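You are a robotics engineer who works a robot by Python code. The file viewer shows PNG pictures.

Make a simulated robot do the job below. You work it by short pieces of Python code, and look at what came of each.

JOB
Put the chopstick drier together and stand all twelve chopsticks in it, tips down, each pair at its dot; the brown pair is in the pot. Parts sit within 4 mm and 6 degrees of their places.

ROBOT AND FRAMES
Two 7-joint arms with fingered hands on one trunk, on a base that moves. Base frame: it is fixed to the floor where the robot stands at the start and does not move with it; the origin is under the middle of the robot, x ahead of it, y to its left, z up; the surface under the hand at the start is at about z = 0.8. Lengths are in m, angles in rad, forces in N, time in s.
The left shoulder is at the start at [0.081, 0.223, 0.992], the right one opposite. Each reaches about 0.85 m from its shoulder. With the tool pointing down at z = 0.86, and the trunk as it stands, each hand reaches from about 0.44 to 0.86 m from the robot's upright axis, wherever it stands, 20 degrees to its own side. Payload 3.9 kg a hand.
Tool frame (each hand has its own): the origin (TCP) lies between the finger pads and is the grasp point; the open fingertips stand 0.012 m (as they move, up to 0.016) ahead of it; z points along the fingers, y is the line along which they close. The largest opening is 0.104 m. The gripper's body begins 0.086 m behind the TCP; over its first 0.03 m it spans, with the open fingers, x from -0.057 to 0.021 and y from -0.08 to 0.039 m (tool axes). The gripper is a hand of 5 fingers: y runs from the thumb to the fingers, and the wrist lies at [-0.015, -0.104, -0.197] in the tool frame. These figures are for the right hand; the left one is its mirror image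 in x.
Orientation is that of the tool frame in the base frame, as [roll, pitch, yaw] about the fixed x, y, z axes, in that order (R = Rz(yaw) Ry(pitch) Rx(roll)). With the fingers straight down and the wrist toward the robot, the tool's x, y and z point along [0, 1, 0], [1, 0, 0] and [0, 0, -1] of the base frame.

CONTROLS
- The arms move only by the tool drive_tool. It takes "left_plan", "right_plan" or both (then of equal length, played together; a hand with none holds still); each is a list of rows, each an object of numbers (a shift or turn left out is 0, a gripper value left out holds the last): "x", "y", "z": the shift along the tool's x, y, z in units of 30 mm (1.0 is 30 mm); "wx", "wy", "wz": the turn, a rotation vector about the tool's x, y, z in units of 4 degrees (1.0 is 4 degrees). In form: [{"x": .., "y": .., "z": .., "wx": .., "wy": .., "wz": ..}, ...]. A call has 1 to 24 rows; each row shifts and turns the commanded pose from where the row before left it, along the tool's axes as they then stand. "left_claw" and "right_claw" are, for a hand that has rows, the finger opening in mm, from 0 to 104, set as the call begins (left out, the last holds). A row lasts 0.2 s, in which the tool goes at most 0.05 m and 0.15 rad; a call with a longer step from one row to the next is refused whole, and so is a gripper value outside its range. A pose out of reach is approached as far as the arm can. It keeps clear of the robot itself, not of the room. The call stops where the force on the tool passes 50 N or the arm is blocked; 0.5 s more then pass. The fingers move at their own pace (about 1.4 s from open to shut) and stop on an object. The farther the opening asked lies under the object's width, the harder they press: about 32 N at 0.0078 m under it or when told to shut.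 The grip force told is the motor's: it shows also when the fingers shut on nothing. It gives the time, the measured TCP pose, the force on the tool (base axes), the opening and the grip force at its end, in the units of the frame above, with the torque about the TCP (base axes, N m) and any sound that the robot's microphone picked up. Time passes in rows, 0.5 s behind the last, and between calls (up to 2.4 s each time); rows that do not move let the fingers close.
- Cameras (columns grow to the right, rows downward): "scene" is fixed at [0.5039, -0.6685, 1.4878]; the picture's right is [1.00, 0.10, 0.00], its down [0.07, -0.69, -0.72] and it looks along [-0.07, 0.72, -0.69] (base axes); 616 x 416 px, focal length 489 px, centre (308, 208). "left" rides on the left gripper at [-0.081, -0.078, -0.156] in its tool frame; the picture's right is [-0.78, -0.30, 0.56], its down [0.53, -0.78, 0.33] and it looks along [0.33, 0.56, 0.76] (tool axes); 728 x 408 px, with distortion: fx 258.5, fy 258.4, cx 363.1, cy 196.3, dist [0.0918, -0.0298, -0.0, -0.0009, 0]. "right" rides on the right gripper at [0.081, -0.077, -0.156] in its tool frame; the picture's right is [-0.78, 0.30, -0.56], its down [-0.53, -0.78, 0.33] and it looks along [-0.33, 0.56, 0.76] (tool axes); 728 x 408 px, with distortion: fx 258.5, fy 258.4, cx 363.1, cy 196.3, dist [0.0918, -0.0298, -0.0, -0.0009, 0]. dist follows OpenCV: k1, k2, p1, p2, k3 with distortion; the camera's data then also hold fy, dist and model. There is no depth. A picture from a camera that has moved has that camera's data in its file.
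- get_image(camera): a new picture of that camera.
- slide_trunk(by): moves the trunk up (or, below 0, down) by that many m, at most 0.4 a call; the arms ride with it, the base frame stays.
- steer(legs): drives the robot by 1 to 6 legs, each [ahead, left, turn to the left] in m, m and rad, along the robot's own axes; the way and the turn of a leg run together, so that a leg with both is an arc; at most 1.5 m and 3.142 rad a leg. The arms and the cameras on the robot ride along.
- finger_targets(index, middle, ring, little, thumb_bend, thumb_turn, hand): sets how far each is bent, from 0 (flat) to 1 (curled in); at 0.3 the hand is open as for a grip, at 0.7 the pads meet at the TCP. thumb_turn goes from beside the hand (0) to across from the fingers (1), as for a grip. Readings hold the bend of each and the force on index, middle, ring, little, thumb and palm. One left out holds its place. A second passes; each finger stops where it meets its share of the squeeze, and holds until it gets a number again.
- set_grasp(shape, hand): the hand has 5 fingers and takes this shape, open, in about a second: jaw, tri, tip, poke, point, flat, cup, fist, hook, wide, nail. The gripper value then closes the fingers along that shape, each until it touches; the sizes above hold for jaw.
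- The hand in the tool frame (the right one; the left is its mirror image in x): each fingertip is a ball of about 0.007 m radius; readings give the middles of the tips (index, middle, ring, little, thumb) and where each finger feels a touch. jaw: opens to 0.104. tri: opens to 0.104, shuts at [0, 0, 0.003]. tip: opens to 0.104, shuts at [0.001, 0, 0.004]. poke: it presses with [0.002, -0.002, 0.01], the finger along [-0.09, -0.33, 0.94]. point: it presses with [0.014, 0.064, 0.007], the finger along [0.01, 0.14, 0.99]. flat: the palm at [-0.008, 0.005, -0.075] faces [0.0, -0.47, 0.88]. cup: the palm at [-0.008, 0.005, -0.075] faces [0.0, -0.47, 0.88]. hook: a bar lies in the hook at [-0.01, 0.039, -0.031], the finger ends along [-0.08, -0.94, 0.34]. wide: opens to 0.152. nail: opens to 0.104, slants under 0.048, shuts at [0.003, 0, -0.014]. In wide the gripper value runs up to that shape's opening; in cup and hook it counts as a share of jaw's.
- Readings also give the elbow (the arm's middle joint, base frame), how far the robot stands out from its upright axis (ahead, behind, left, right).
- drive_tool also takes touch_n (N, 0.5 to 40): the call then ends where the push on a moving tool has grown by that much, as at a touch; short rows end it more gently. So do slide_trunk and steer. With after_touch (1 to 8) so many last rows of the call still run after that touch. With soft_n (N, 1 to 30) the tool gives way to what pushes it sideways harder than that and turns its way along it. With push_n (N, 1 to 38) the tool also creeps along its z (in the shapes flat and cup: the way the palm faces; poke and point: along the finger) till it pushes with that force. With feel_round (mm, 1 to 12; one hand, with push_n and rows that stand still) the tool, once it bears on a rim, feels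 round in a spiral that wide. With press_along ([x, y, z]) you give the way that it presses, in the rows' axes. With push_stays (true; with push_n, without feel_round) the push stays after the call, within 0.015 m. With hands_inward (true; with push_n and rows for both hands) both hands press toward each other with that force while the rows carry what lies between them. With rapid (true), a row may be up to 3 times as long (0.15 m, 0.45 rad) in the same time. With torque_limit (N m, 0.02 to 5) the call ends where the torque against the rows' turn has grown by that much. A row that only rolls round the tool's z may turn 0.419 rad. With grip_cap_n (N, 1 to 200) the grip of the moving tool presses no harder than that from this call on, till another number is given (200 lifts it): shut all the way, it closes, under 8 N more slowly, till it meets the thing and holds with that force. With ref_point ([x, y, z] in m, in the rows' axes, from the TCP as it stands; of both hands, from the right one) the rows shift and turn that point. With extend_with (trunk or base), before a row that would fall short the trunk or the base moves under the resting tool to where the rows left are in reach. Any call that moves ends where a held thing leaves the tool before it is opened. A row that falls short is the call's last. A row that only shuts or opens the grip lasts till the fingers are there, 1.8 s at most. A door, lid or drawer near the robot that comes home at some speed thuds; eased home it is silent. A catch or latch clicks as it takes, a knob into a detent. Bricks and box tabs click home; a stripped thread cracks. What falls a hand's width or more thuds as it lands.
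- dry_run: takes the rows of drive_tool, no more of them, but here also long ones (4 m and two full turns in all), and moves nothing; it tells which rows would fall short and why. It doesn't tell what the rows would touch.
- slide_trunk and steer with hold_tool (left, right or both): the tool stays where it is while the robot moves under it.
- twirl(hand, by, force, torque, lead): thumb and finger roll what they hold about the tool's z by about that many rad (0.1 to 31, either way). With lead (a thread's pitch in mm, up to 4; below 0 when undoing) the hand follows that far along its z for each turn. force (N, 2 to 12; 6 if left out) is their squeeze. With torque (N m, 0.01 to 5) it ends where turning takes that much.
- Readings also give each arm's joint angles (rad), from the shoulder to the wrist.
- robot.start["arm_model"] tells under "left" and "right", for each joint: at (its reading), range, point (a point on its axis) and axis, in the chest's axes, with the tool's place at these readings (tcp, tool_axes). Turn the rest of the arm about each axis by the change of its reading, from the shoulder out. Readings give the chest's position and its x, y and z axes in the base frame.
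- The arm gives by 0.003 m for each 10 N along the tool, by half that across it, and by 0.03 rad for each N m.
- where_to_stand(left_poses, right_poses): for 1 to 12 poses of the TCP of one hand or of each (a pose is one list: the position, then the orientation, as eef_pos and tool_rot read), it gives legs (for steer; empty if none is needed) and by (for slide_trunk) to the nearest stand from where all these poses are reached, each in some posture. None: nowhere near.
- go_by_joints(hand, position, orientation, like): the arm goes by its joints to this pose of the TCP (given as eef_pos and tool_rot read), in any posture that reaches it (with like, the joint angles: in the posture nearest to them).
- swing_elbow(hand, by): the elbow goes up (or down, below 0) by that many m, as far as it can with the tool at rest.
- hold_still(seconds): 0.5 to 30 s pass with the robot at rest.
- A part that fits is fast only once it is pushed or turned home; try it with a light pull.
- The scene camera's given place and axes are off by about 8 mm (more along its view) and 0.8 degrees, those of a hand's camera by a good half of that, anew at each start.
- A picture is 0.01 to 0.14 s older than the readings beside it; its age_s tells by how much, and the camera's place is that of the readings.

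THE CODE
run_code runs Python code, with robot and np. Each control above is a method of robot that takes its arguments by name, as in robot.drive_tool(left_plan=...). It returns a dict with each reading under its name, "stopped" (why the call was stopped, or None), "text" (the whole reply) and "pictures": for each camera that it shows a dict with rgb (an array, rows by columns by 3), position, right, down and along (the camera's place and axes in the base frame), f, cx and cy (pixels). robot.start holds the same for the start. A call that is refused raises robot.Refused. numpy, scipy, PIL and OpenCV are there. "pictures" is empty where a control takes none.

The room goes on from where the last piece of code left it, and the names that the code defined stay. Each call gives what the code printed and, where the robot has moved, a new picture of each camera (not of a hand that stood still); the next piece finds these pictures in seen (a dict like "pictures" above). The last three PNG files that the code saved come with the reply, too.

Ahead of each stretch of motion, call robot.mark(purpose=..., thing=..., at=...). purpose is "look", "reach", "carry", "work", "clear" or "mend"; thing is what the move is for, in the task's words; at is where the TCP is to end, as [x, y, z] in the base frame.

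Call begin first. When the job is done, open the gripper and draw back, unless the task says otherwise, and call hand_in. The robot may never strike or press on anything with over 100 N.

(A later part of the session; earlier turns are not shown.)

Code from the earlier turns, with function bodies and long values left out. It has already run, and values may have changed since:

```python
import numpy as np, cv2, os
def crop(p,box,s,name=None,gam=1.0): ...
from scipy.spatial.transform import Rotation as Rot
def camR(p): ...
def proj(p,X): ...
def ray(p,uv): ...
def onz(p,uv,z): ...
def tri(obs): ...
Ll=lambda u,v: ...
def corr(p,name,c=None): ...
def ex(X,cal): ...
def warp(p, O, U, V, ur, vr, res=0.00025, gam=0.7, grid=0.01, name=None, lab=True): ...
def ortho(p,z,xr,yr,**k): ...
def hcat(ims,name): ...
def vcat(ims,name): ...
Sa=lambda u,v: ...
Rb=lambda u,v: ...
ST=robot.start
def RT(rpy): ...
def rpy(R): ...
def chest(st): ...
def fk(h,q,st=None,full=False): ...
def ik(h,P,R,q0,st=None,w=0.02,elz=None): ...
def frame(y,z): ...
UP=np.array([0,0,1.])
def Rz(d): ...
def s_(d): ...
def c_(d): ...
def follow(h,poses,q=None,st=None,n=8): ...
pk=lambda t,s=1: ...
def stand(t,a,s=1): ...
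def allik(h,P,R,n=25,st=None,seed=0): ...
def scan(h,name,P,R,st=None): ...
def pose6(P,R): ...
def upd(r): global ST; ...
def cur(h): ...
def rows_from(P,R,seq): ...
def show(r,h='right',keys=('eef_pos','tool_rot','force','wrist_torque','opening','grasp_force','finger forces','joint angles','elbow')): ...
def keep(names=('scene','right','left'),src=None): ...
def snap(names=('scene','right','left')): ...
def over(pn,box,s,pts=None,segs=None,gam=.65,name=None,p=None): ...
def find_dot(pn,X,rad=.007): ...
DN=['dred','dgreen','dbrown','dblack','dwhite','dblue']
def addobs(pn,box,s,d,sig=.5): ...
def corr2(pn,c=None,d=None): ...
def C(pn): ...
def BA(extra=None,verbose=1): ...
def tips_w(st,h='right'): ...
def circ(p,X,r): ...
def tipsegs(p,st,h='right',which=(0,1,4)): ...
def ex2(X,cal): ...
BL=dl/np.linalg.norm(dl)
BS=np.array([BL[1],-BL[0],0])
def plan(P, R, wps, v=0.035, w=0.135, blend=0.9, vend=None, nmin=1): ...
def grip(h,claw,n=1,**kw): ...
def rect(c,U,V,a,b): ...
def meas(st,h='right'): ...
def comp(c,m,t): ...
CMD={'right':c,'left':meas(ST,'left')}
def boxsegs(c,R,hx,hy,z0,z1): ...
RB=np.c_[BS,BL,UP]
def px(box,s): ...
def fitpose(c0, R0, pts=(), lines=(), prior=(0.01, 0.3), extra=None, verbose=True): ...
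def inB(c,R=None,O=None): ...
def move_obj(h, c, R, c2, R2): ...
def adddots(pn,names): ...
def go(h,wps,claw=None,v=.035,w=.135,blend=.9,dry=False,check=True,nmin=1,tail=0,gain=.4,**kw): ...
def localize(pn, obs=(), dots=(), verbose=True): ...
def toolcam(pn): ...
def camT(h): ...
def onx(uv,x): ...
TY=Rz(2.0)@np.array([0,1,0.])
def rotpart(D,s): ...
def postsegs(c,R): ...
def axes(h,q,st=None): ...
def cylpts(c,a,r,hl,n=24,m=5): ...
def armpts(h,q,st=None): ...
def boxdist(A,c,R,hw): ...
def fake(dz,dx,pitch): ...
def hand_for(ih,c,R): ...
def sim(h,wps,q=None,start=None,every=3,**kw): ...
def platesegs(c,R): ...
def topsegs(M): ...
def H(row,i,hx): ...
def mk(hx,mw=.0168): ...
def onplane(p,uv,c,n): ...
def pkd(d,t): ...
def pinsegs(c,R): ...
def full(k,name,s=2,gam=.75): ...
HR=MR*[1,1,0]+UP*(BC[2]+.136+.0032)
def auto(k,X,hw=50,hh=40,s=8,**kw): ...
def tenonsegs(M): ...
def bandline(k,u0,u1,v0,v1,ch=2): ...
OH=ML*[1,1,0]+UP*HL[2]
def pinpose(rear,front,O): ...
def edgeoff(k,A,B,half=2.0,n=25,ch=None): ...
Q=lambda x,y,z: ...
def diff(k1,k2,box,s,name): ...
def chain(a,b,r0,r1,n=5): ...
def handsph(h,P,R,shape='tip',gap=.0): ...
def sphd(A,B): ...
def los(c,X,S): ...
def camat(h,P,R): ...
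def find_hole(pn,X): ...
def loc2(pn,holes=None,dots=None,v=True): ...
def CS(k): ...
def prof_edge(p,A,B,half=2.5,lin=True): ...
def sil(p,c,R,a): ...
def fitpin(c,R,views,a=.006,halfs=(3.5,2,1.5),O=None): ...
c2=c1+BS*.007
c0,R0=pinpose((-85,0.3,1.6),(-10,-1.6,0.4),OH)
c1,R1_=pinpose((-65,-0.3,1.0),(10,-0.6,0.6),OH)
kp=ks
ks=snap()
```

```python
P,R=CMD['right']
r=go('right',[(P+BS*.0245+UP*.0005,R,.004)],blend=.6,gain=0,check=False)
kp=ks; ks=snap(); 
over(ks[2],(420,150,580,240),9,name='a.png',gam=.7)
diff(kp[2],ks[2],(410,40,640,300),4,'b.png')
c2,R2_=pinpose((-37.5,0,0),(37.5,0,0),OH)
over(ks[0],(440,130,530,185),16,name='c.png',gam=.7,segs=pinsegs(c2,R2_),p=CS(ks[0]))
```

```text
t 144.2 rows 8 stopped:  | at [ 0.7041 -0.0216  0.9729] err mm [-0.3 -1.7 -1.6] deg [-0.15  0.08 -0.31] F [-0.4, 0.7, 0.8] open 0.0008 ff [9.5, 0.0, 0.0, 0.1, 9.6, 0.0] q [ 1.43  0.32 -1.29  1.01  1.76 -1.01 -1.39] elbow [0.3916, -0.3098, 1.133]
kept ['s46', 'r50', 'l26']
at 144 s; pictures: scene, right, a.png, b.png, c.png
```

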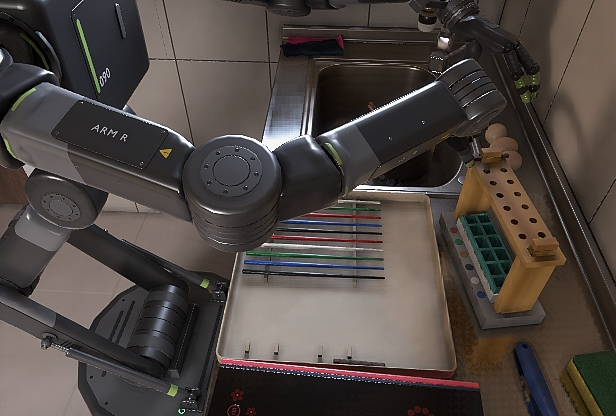

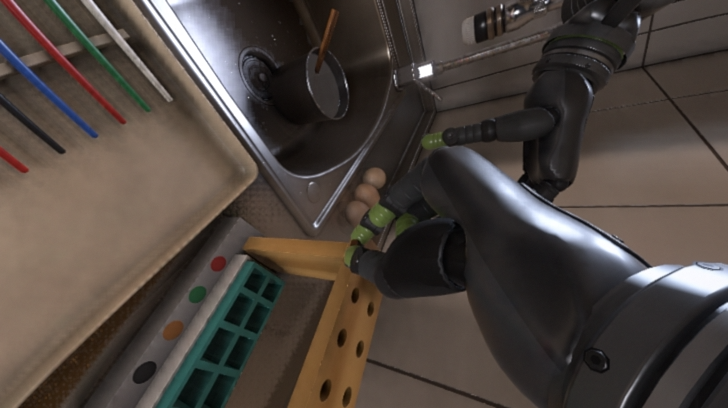

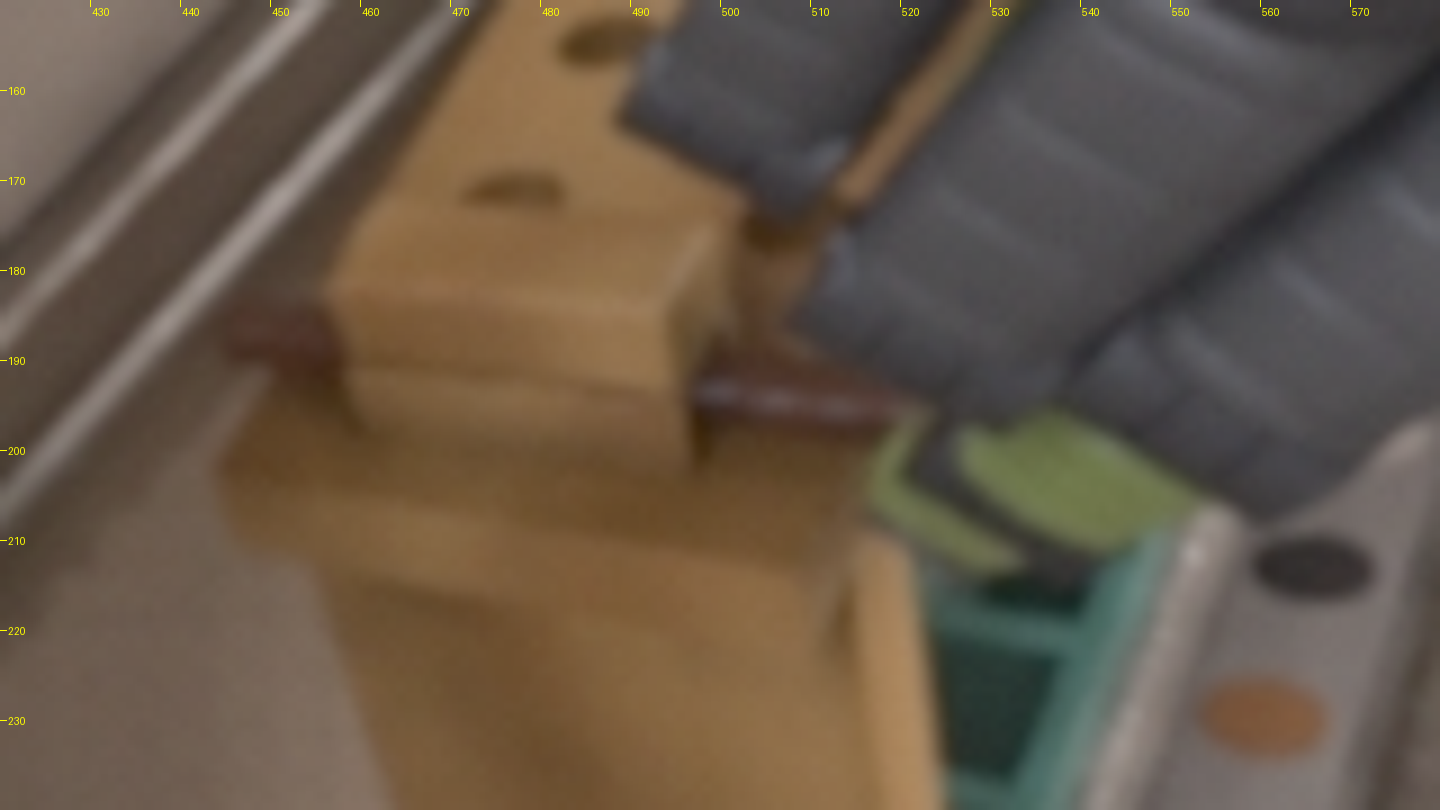

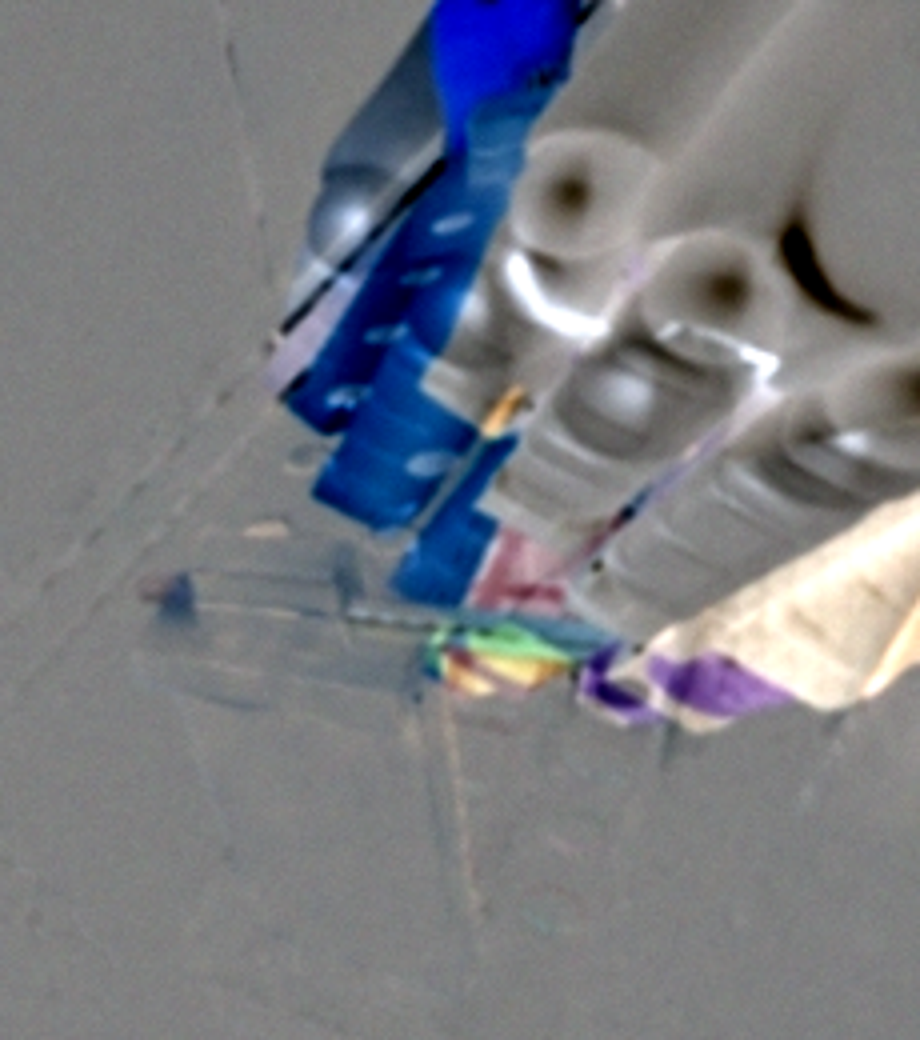

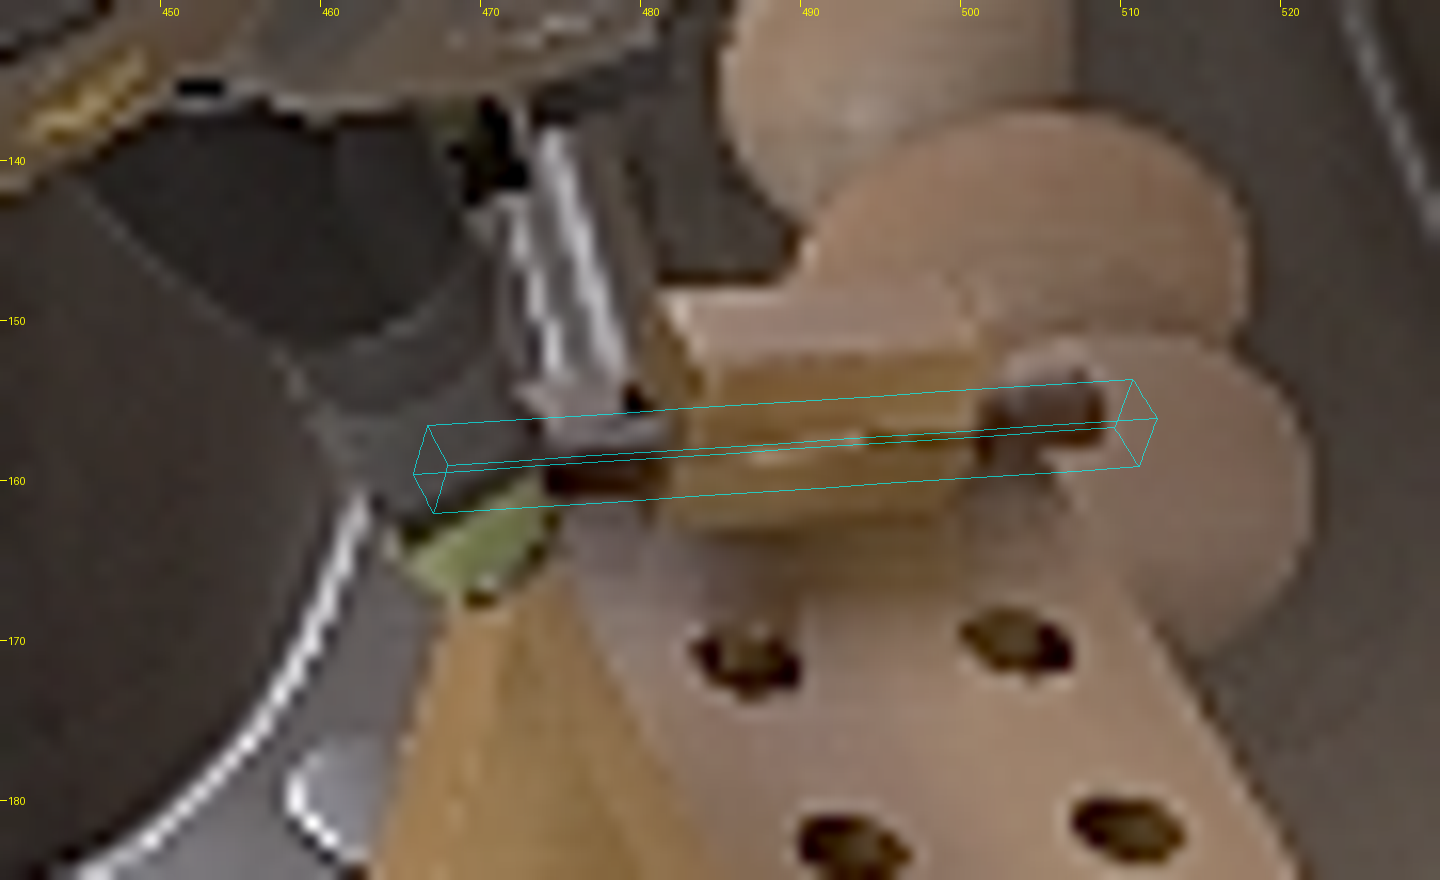

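```python
P,R=CMD['right']
r=go('right',[(P,R),(P-BS*.0001,R,.00005),(P-BS*.0145,R,.006)],claw=10,blend=.5,gain=0,check=False)
kp=ks; ks=snap(); loc2(ks[2],holes=[(i,1) for i in range(1,3)],dots=DN[:4],v=False)
print(ST['right_fingertips'][0],ST['right_fingertips'][4],[inB(t,O=OH) for t in tips_w(ST)[[0,4]]])
a=over(ks[2],(420,150,580,240),9,name='a.png',gam=.7,segs=pinsegs(c2,R2_))
over(ks[0],(440,130,530,185),16,name='c.png',gam=.7,segs=pinsegs(c2,R2_),p=CS(ks[0]))
over(ks[1],(320,215,420,315),9,name='b.png',gam=.6,segs=pinsegs(c2,R2_))
```

```text
t 146.4 rows 6 stopped:  | at [ 0.6901 -0.0242  0.9745] err mm [-0.  -1.5  0. ] deg [ 0.03 -0.06 -0.29] F [0.2, 0.9, 0.5] open 0.0109 ff [0.1, 0.0, 0.1, 0.0, 0.0, 0.1] q [ 1.42  0.36 -1.3   1.11  1.73 -0.99 -1.33] elbow [0.3861, -0.3237, 1.1314]
kept ['s47', 'r51', 'l27']
l27 4 pose fix [-0.5 -0.6 -0.1 -0.3 -2.8 -2.2] res 2.1
[0.0006, 0.012, 0.004] [-0.0001, -0.0129, 0.003] [array([-49.3,   9.2,   2.1]), array([-49.2, -15.7,   3.5])]
at 146 s; pictures: scene, right, a.png, c.png, b.png
```

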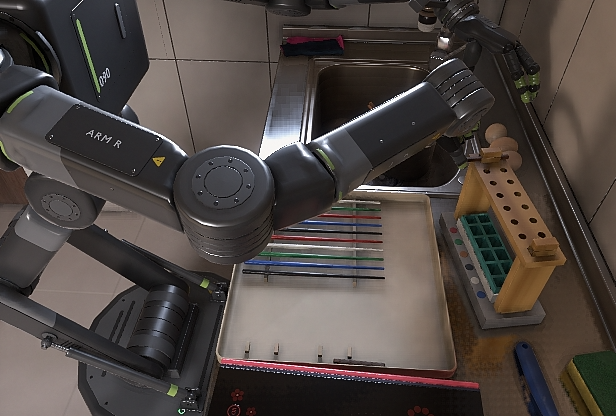

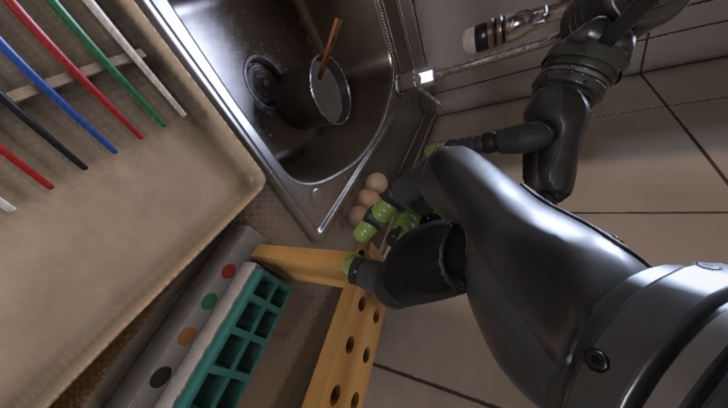

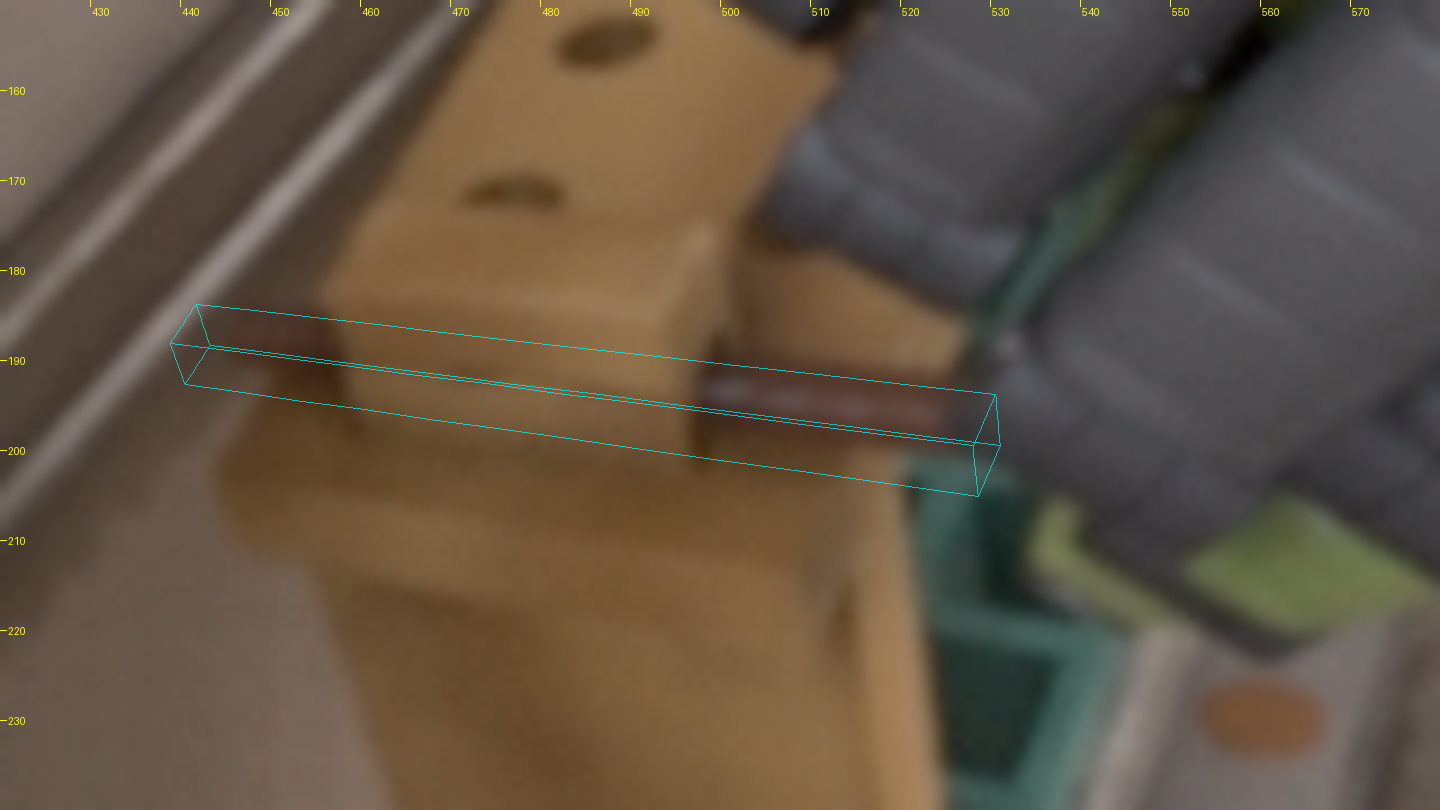

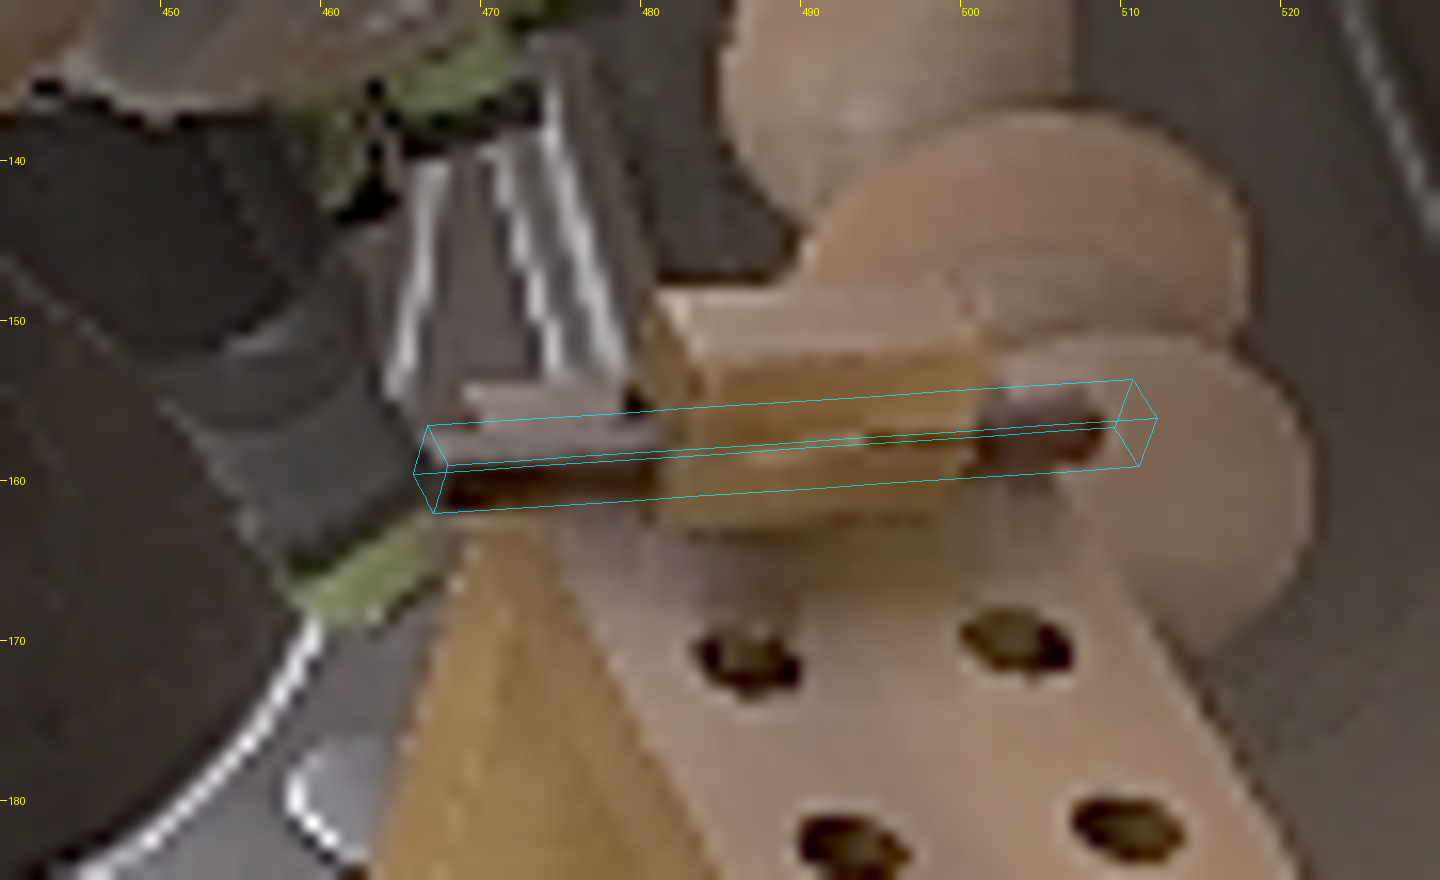

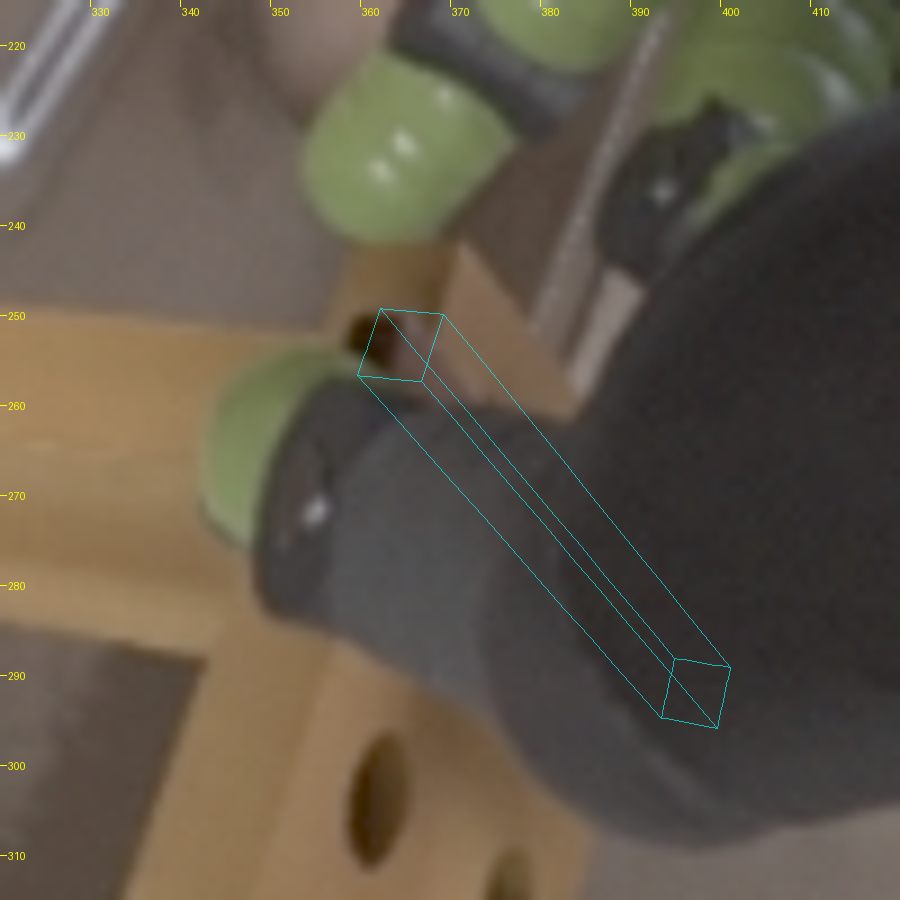

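```python
P,R=CMD['right']
r=go('right',[(P+BL*.0008-UP*.0018,R,.0007),(P+BL*.0008-UP*.0018+BS*.007,R,.002)],claw=0,blend=.5,gain=0,check=False)
kp=ks; ks=snap(); loc2(ks[2],holes=[(i,1) for i in range(1,3)],dots=DN[:4],v=False)
print(ST['right_fingertips'][0],ST['right_fingertips'][4],[inB(t,O=OH) for t in tips_w(ST)[[0,4]]])
a=over(ks[2],(420,150,580,240),6,gam=.7,segs=pinsegs(c2,R2_))
b=over(ks[0],(450,135,525,180),12,gam=.7,segs=pinsegs(c2,R2_),p=CS(ks[0]))
hcat([a,b],'a.png')
```

```text
t 148.5 rows 8 stopped:  | at [ 0.6982 -0.0204  0.9725] err mm [ 1.4  0.2 -0.2] deg [-0.13 -0.04 -0.14] F [0.4, 0.0, 0.7] open 0.0001 ff [0.1, 0.1, 0.0, 0.0, 0.0, 0.0] q [ 1.42  0.34 -1.29  1.06  1.74 -1.   -1.36] elbow [0.3934, -0.3167, 1.1304]
kept ['s48', 'r52', 'l28']
l28 4 pose fix [-0.3  0.5 -0.2 -0.6 -1.3  0. ] res 1.3
[0.0015, 0.0038, 0.0036] [-0.0012, -0.0084, 0.0035] [array([-41.6,   3.1,   0.1]), array([-39.3,  -9.1,   1.5])]
at 149 s; pictures: scene, right, a.png
```

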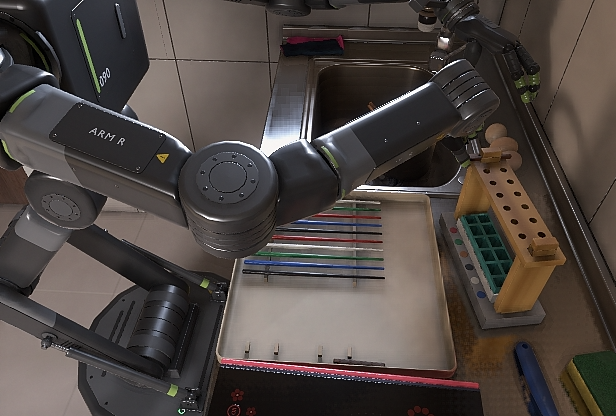

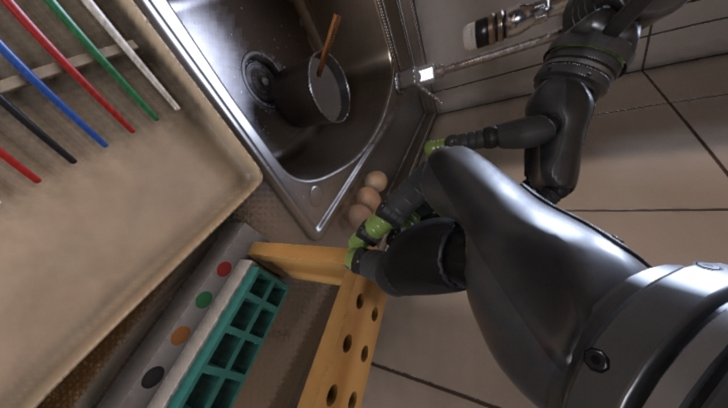

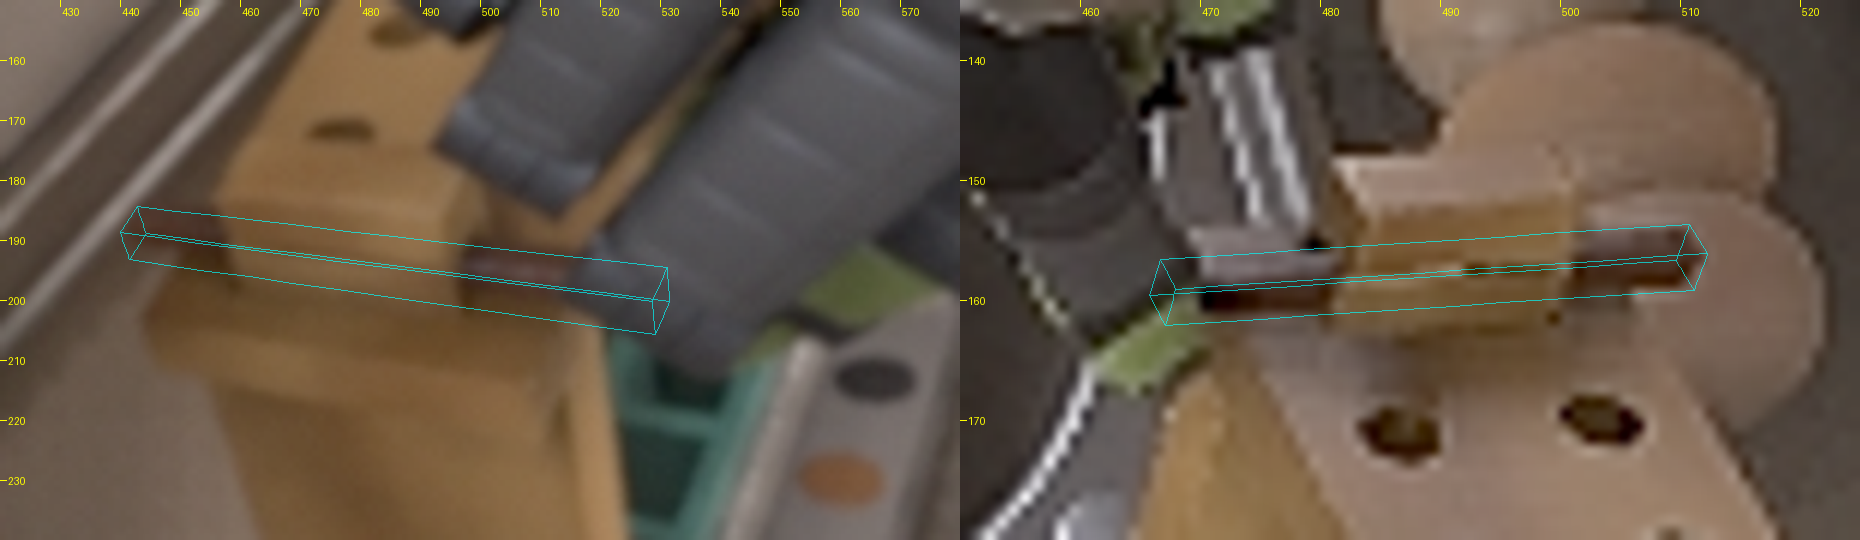

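```python
pin2=np.array([.5445,-.3128,.8103]); PR2=frame(TY*0+[0,1,0],UP)
over('s48',(305,335,400,380),16,segs=boxsegs(pin2,np.eye(3),.0375,.003,-.003,.003),name='a.png',gam=.7)
ortho(C('s48'),.8133,(.46,.70),(-.36,-.14),res=.00025,name='b.png')
q=np.array(ST['right_joint angles'])
for t in (30,35,40):
  for a in (0,-6):
    R=pkd(Rz(a)@BS,t); P=HR-BS*.038-R[:,2]*.0035
    q2,ep,er,el,wr=ik('right',P,R,q,w=.005); 
    print(t,a,q2.round(2),round(ep+.1*er,4),el.round(2),robot.dry_run(right_plan=rows_from(*CMD['right'],[(CMD['right'][0]-BS*.06,CMD['right'][1]),(P-BS*.06,R),(P,R)]))['text'].split('\n')[0][:150])
```

```text
30 0 [ 1.41  0.48 -1.14  0.68  1.91 -1.25 -1.9 ] 0.0 [ 0.38 -0.36  1.14] every row is in reach
30 -6 [ 1.39  0.53 -1.16  0.81  1.88 -1.14 -1.73] 0.0 [ 0.37 -0.37  1.13] every row is in reach
35 0 [ 1.36  0.55 -1.12  0.82  1.91 -1.15 -1.9 ] 0.0 [ 0.36 -0.38  1.12] every row is in reach
35 -6 [ 1.35  0.6  -1.15  0.94  1.86 -1.05 -1.74] 0.0 [ 0.35 -0.39  1.12] every row is in reach
40 0 [ 1.31  0.6  -1.09  0.93  1.91 -1.06 -1.92] 0.0 [ 0.35 -0.4   1.11] every row is in reach
40 -6 [ 1.3   0.65 -1.13  1.04  1.85 -0.95 -1.76] 0.0 [ 0.34 -0.41  1.11] every row is in reach
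at 149 s; pictures: scene, a.png, b.png
```

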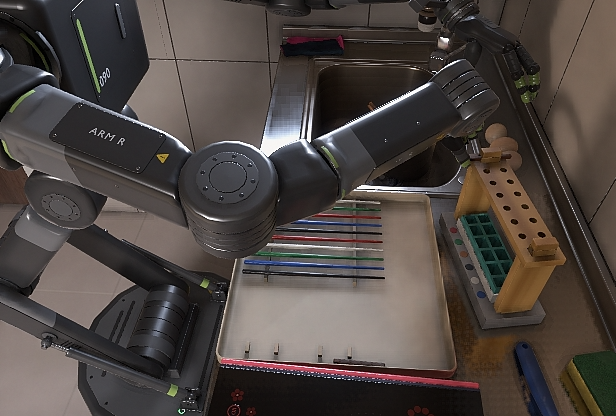

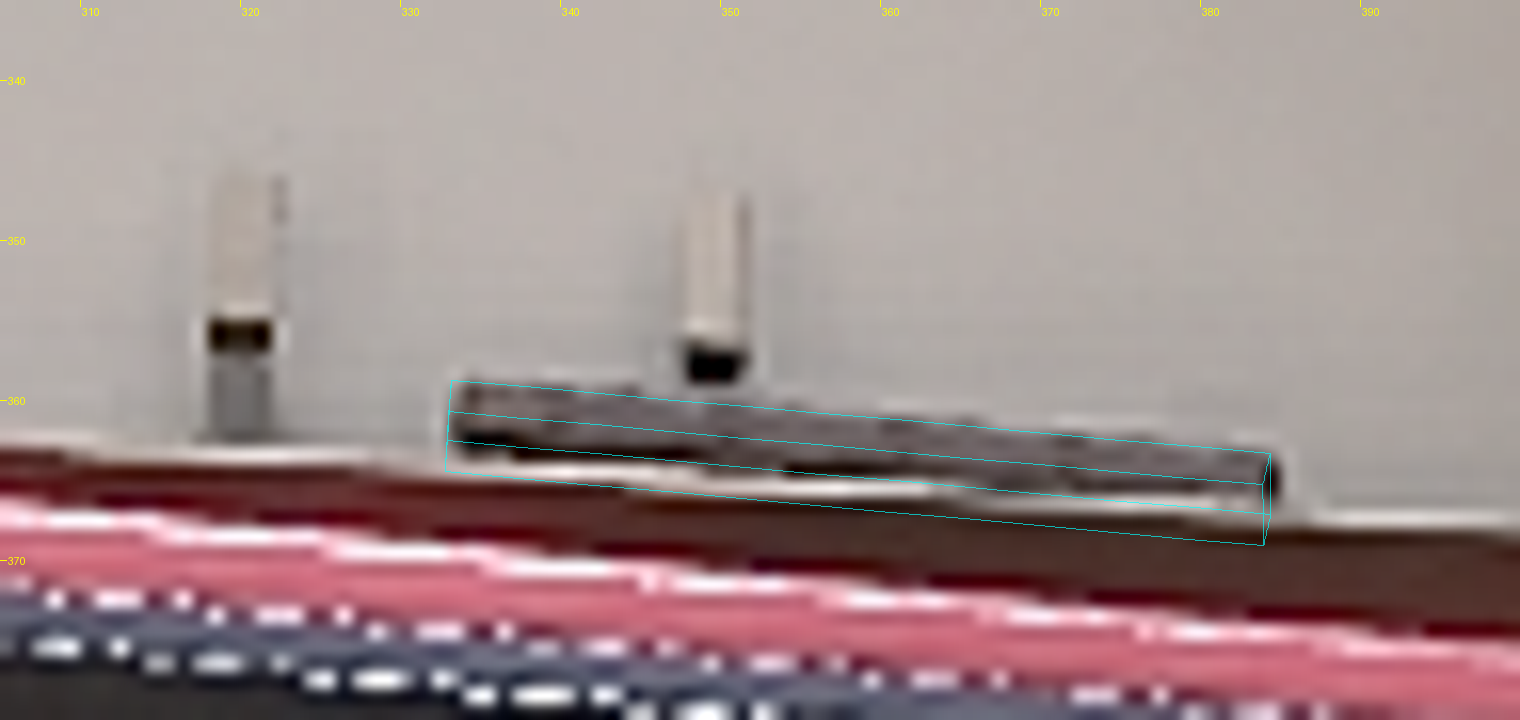

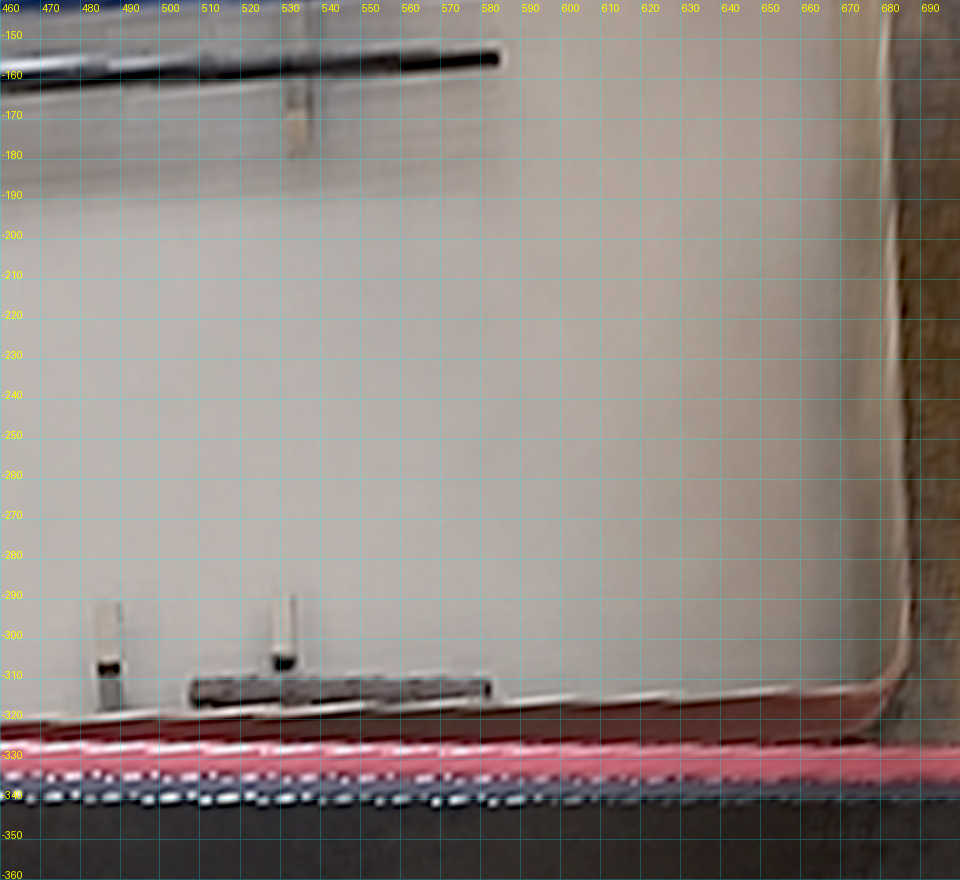

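```python
pin2=np.array([.545,-.3125,.8102])
Rd=Rot.from_euler('x',3,degrees=True).as_matrix()@pkd(np.array([1.,0,0]),32)
TH=np.array([0,-.047,.003]); Pd=pin2+UP*(.003+.007)+np.array([0,.0005,0])-Rd@TH
P,R=CMD['right']
w1=[(P-BS*.035+UP*.004,R,.02),(np.array([.575,-.17,.93]),Rd),(Pd+UP*.05,Rd),(Pd+UP*.014,Rd,.016)]
sim('right',w1,every=4)
robot.mark(purpose='reach',thing='pin',at=list(Pd))
r=go('right',w1[:1],gain=0,blend=.6) if False else None
seq=plan(P,R,w1); S0=handsph('left',*cur('left'),'jaw',.104); print(min(sphd(handsph('right',a,b,'tip',min(.08,.016*i)),S0) for i,(a,b) in enumerate(seq)))
print([ (RB.T@(a-P)*1000).round() for a,b in seq[:5]])
```

```text
0 [ 1.41  0.35 -1.29  1.08  1.74 -1.   -1.35] el [ 0.39 -0.32  1.13] wr [ 0.63 -0.14  1.16] err 0.000
4 [ 1.32  0.72 -1.32  1.59  1.61 -0.84 -1.1 ] el [ 0.33 -0.42  1.12] wr [ 0.55 -0.21  1.13] err 0.000
8 [ 1.13  1.09 -1.3   1.83  1.67 -0.64 -1.22] el [ 0.23 -0.51  1.11] wr [ 0.47 -0.32  1.08] err 0.000
12 [ 0.94  1.17 -1.28  1.74  1.89 -0.56 -1.59] el [ 0.2  -0.52  1.1 ] wr [ 0.45 -0.38  1.01] err 0.000
13 [ 0.93  1.17 -1.28  1.73  1.89 -0.55 -1.6 ] el [ 0.2  -0.52  1.1 ] wr [ 0.45 -0.38  1.01] err 0.000
rows 14 max step 0.15 {'tray': np.float64(0.14), 'stove': np.float64(0.089)}
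0.08929565433371178
[array([-6., -0.,  1.]), array([-23.,  -1.,   2.]), array([-44., -12.,  -1.]), array([-67., -34.,  -9.]), array([-90., -59., -18.])]
at 149 s; pictures: none, as the robot has not moved
```

```python
r=go('right',w1,claw=80)
ks=snap()
print(ST['right_fingertips'],tips_w(ST)[[0,4]])
sg=boxsegs(pin2,np.eye(3),.0375,.003,-.003,.003)
auto(ks[1],pin2,hw=70,hh=55,s=8,segs=sg+tipsegs(C(ks[1]),ST,which=(0,4)),name='a.png')
over(ks[0],(305,300,420,385),12,segs=sg+tipsegs(C(ks[0]),ST,which=(0,4)),name='b.png',gam=.7)
loc2(ks[2],v=False)
a=over(ks[2],(420,150,580,240),6,gam=.7,segs=pinsegs(c2,R2_))
b=over(ks[0],(450,135,525,180),12,gam=.7,segs=pinsegs(c2,R2_),p=CS(ks[0]))
hcat([a,b],'c.png')
```

```text
t 152.4 rows 14 stopped:  | at [ 0.5434 -0.2647  0.8387] err mm [-0.   0.5 -0.5] deg [0.24 0.2  0.04] F [0.6, 0.4, 0.2] open 0.0815 ff [0.0, 0.0, 0.0, 0.0, 0.0, 0.1] q [ 0.94  1.18 -1.28  1.74  1.9  -0.56 -1.6 ] elbow [0.1927, -0.5159, 1.0991]
kept ['s49', 'r53', 'l29']
[[-0.0002, 0.0471, 0.0038], [-0.0092, -0.0042, -0.047], [-0.0253, -0.008, -0.055], [-0.0355, -0.0084, -0.0617], [-0.0003, -0.048, 0.003]] [[ 0.5455 -0.2175  0.8382]
 [ 0.5453 -0.3125  0.8336]]
r53 (237, 251, 377, 361) 8
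l29 16 pose fix [-1.1 -0.9 -0.7 -1.5 -4.  -1.1] res 3.8
at 152 s; pictures: scene, right, a.png, b.png, c.png
```

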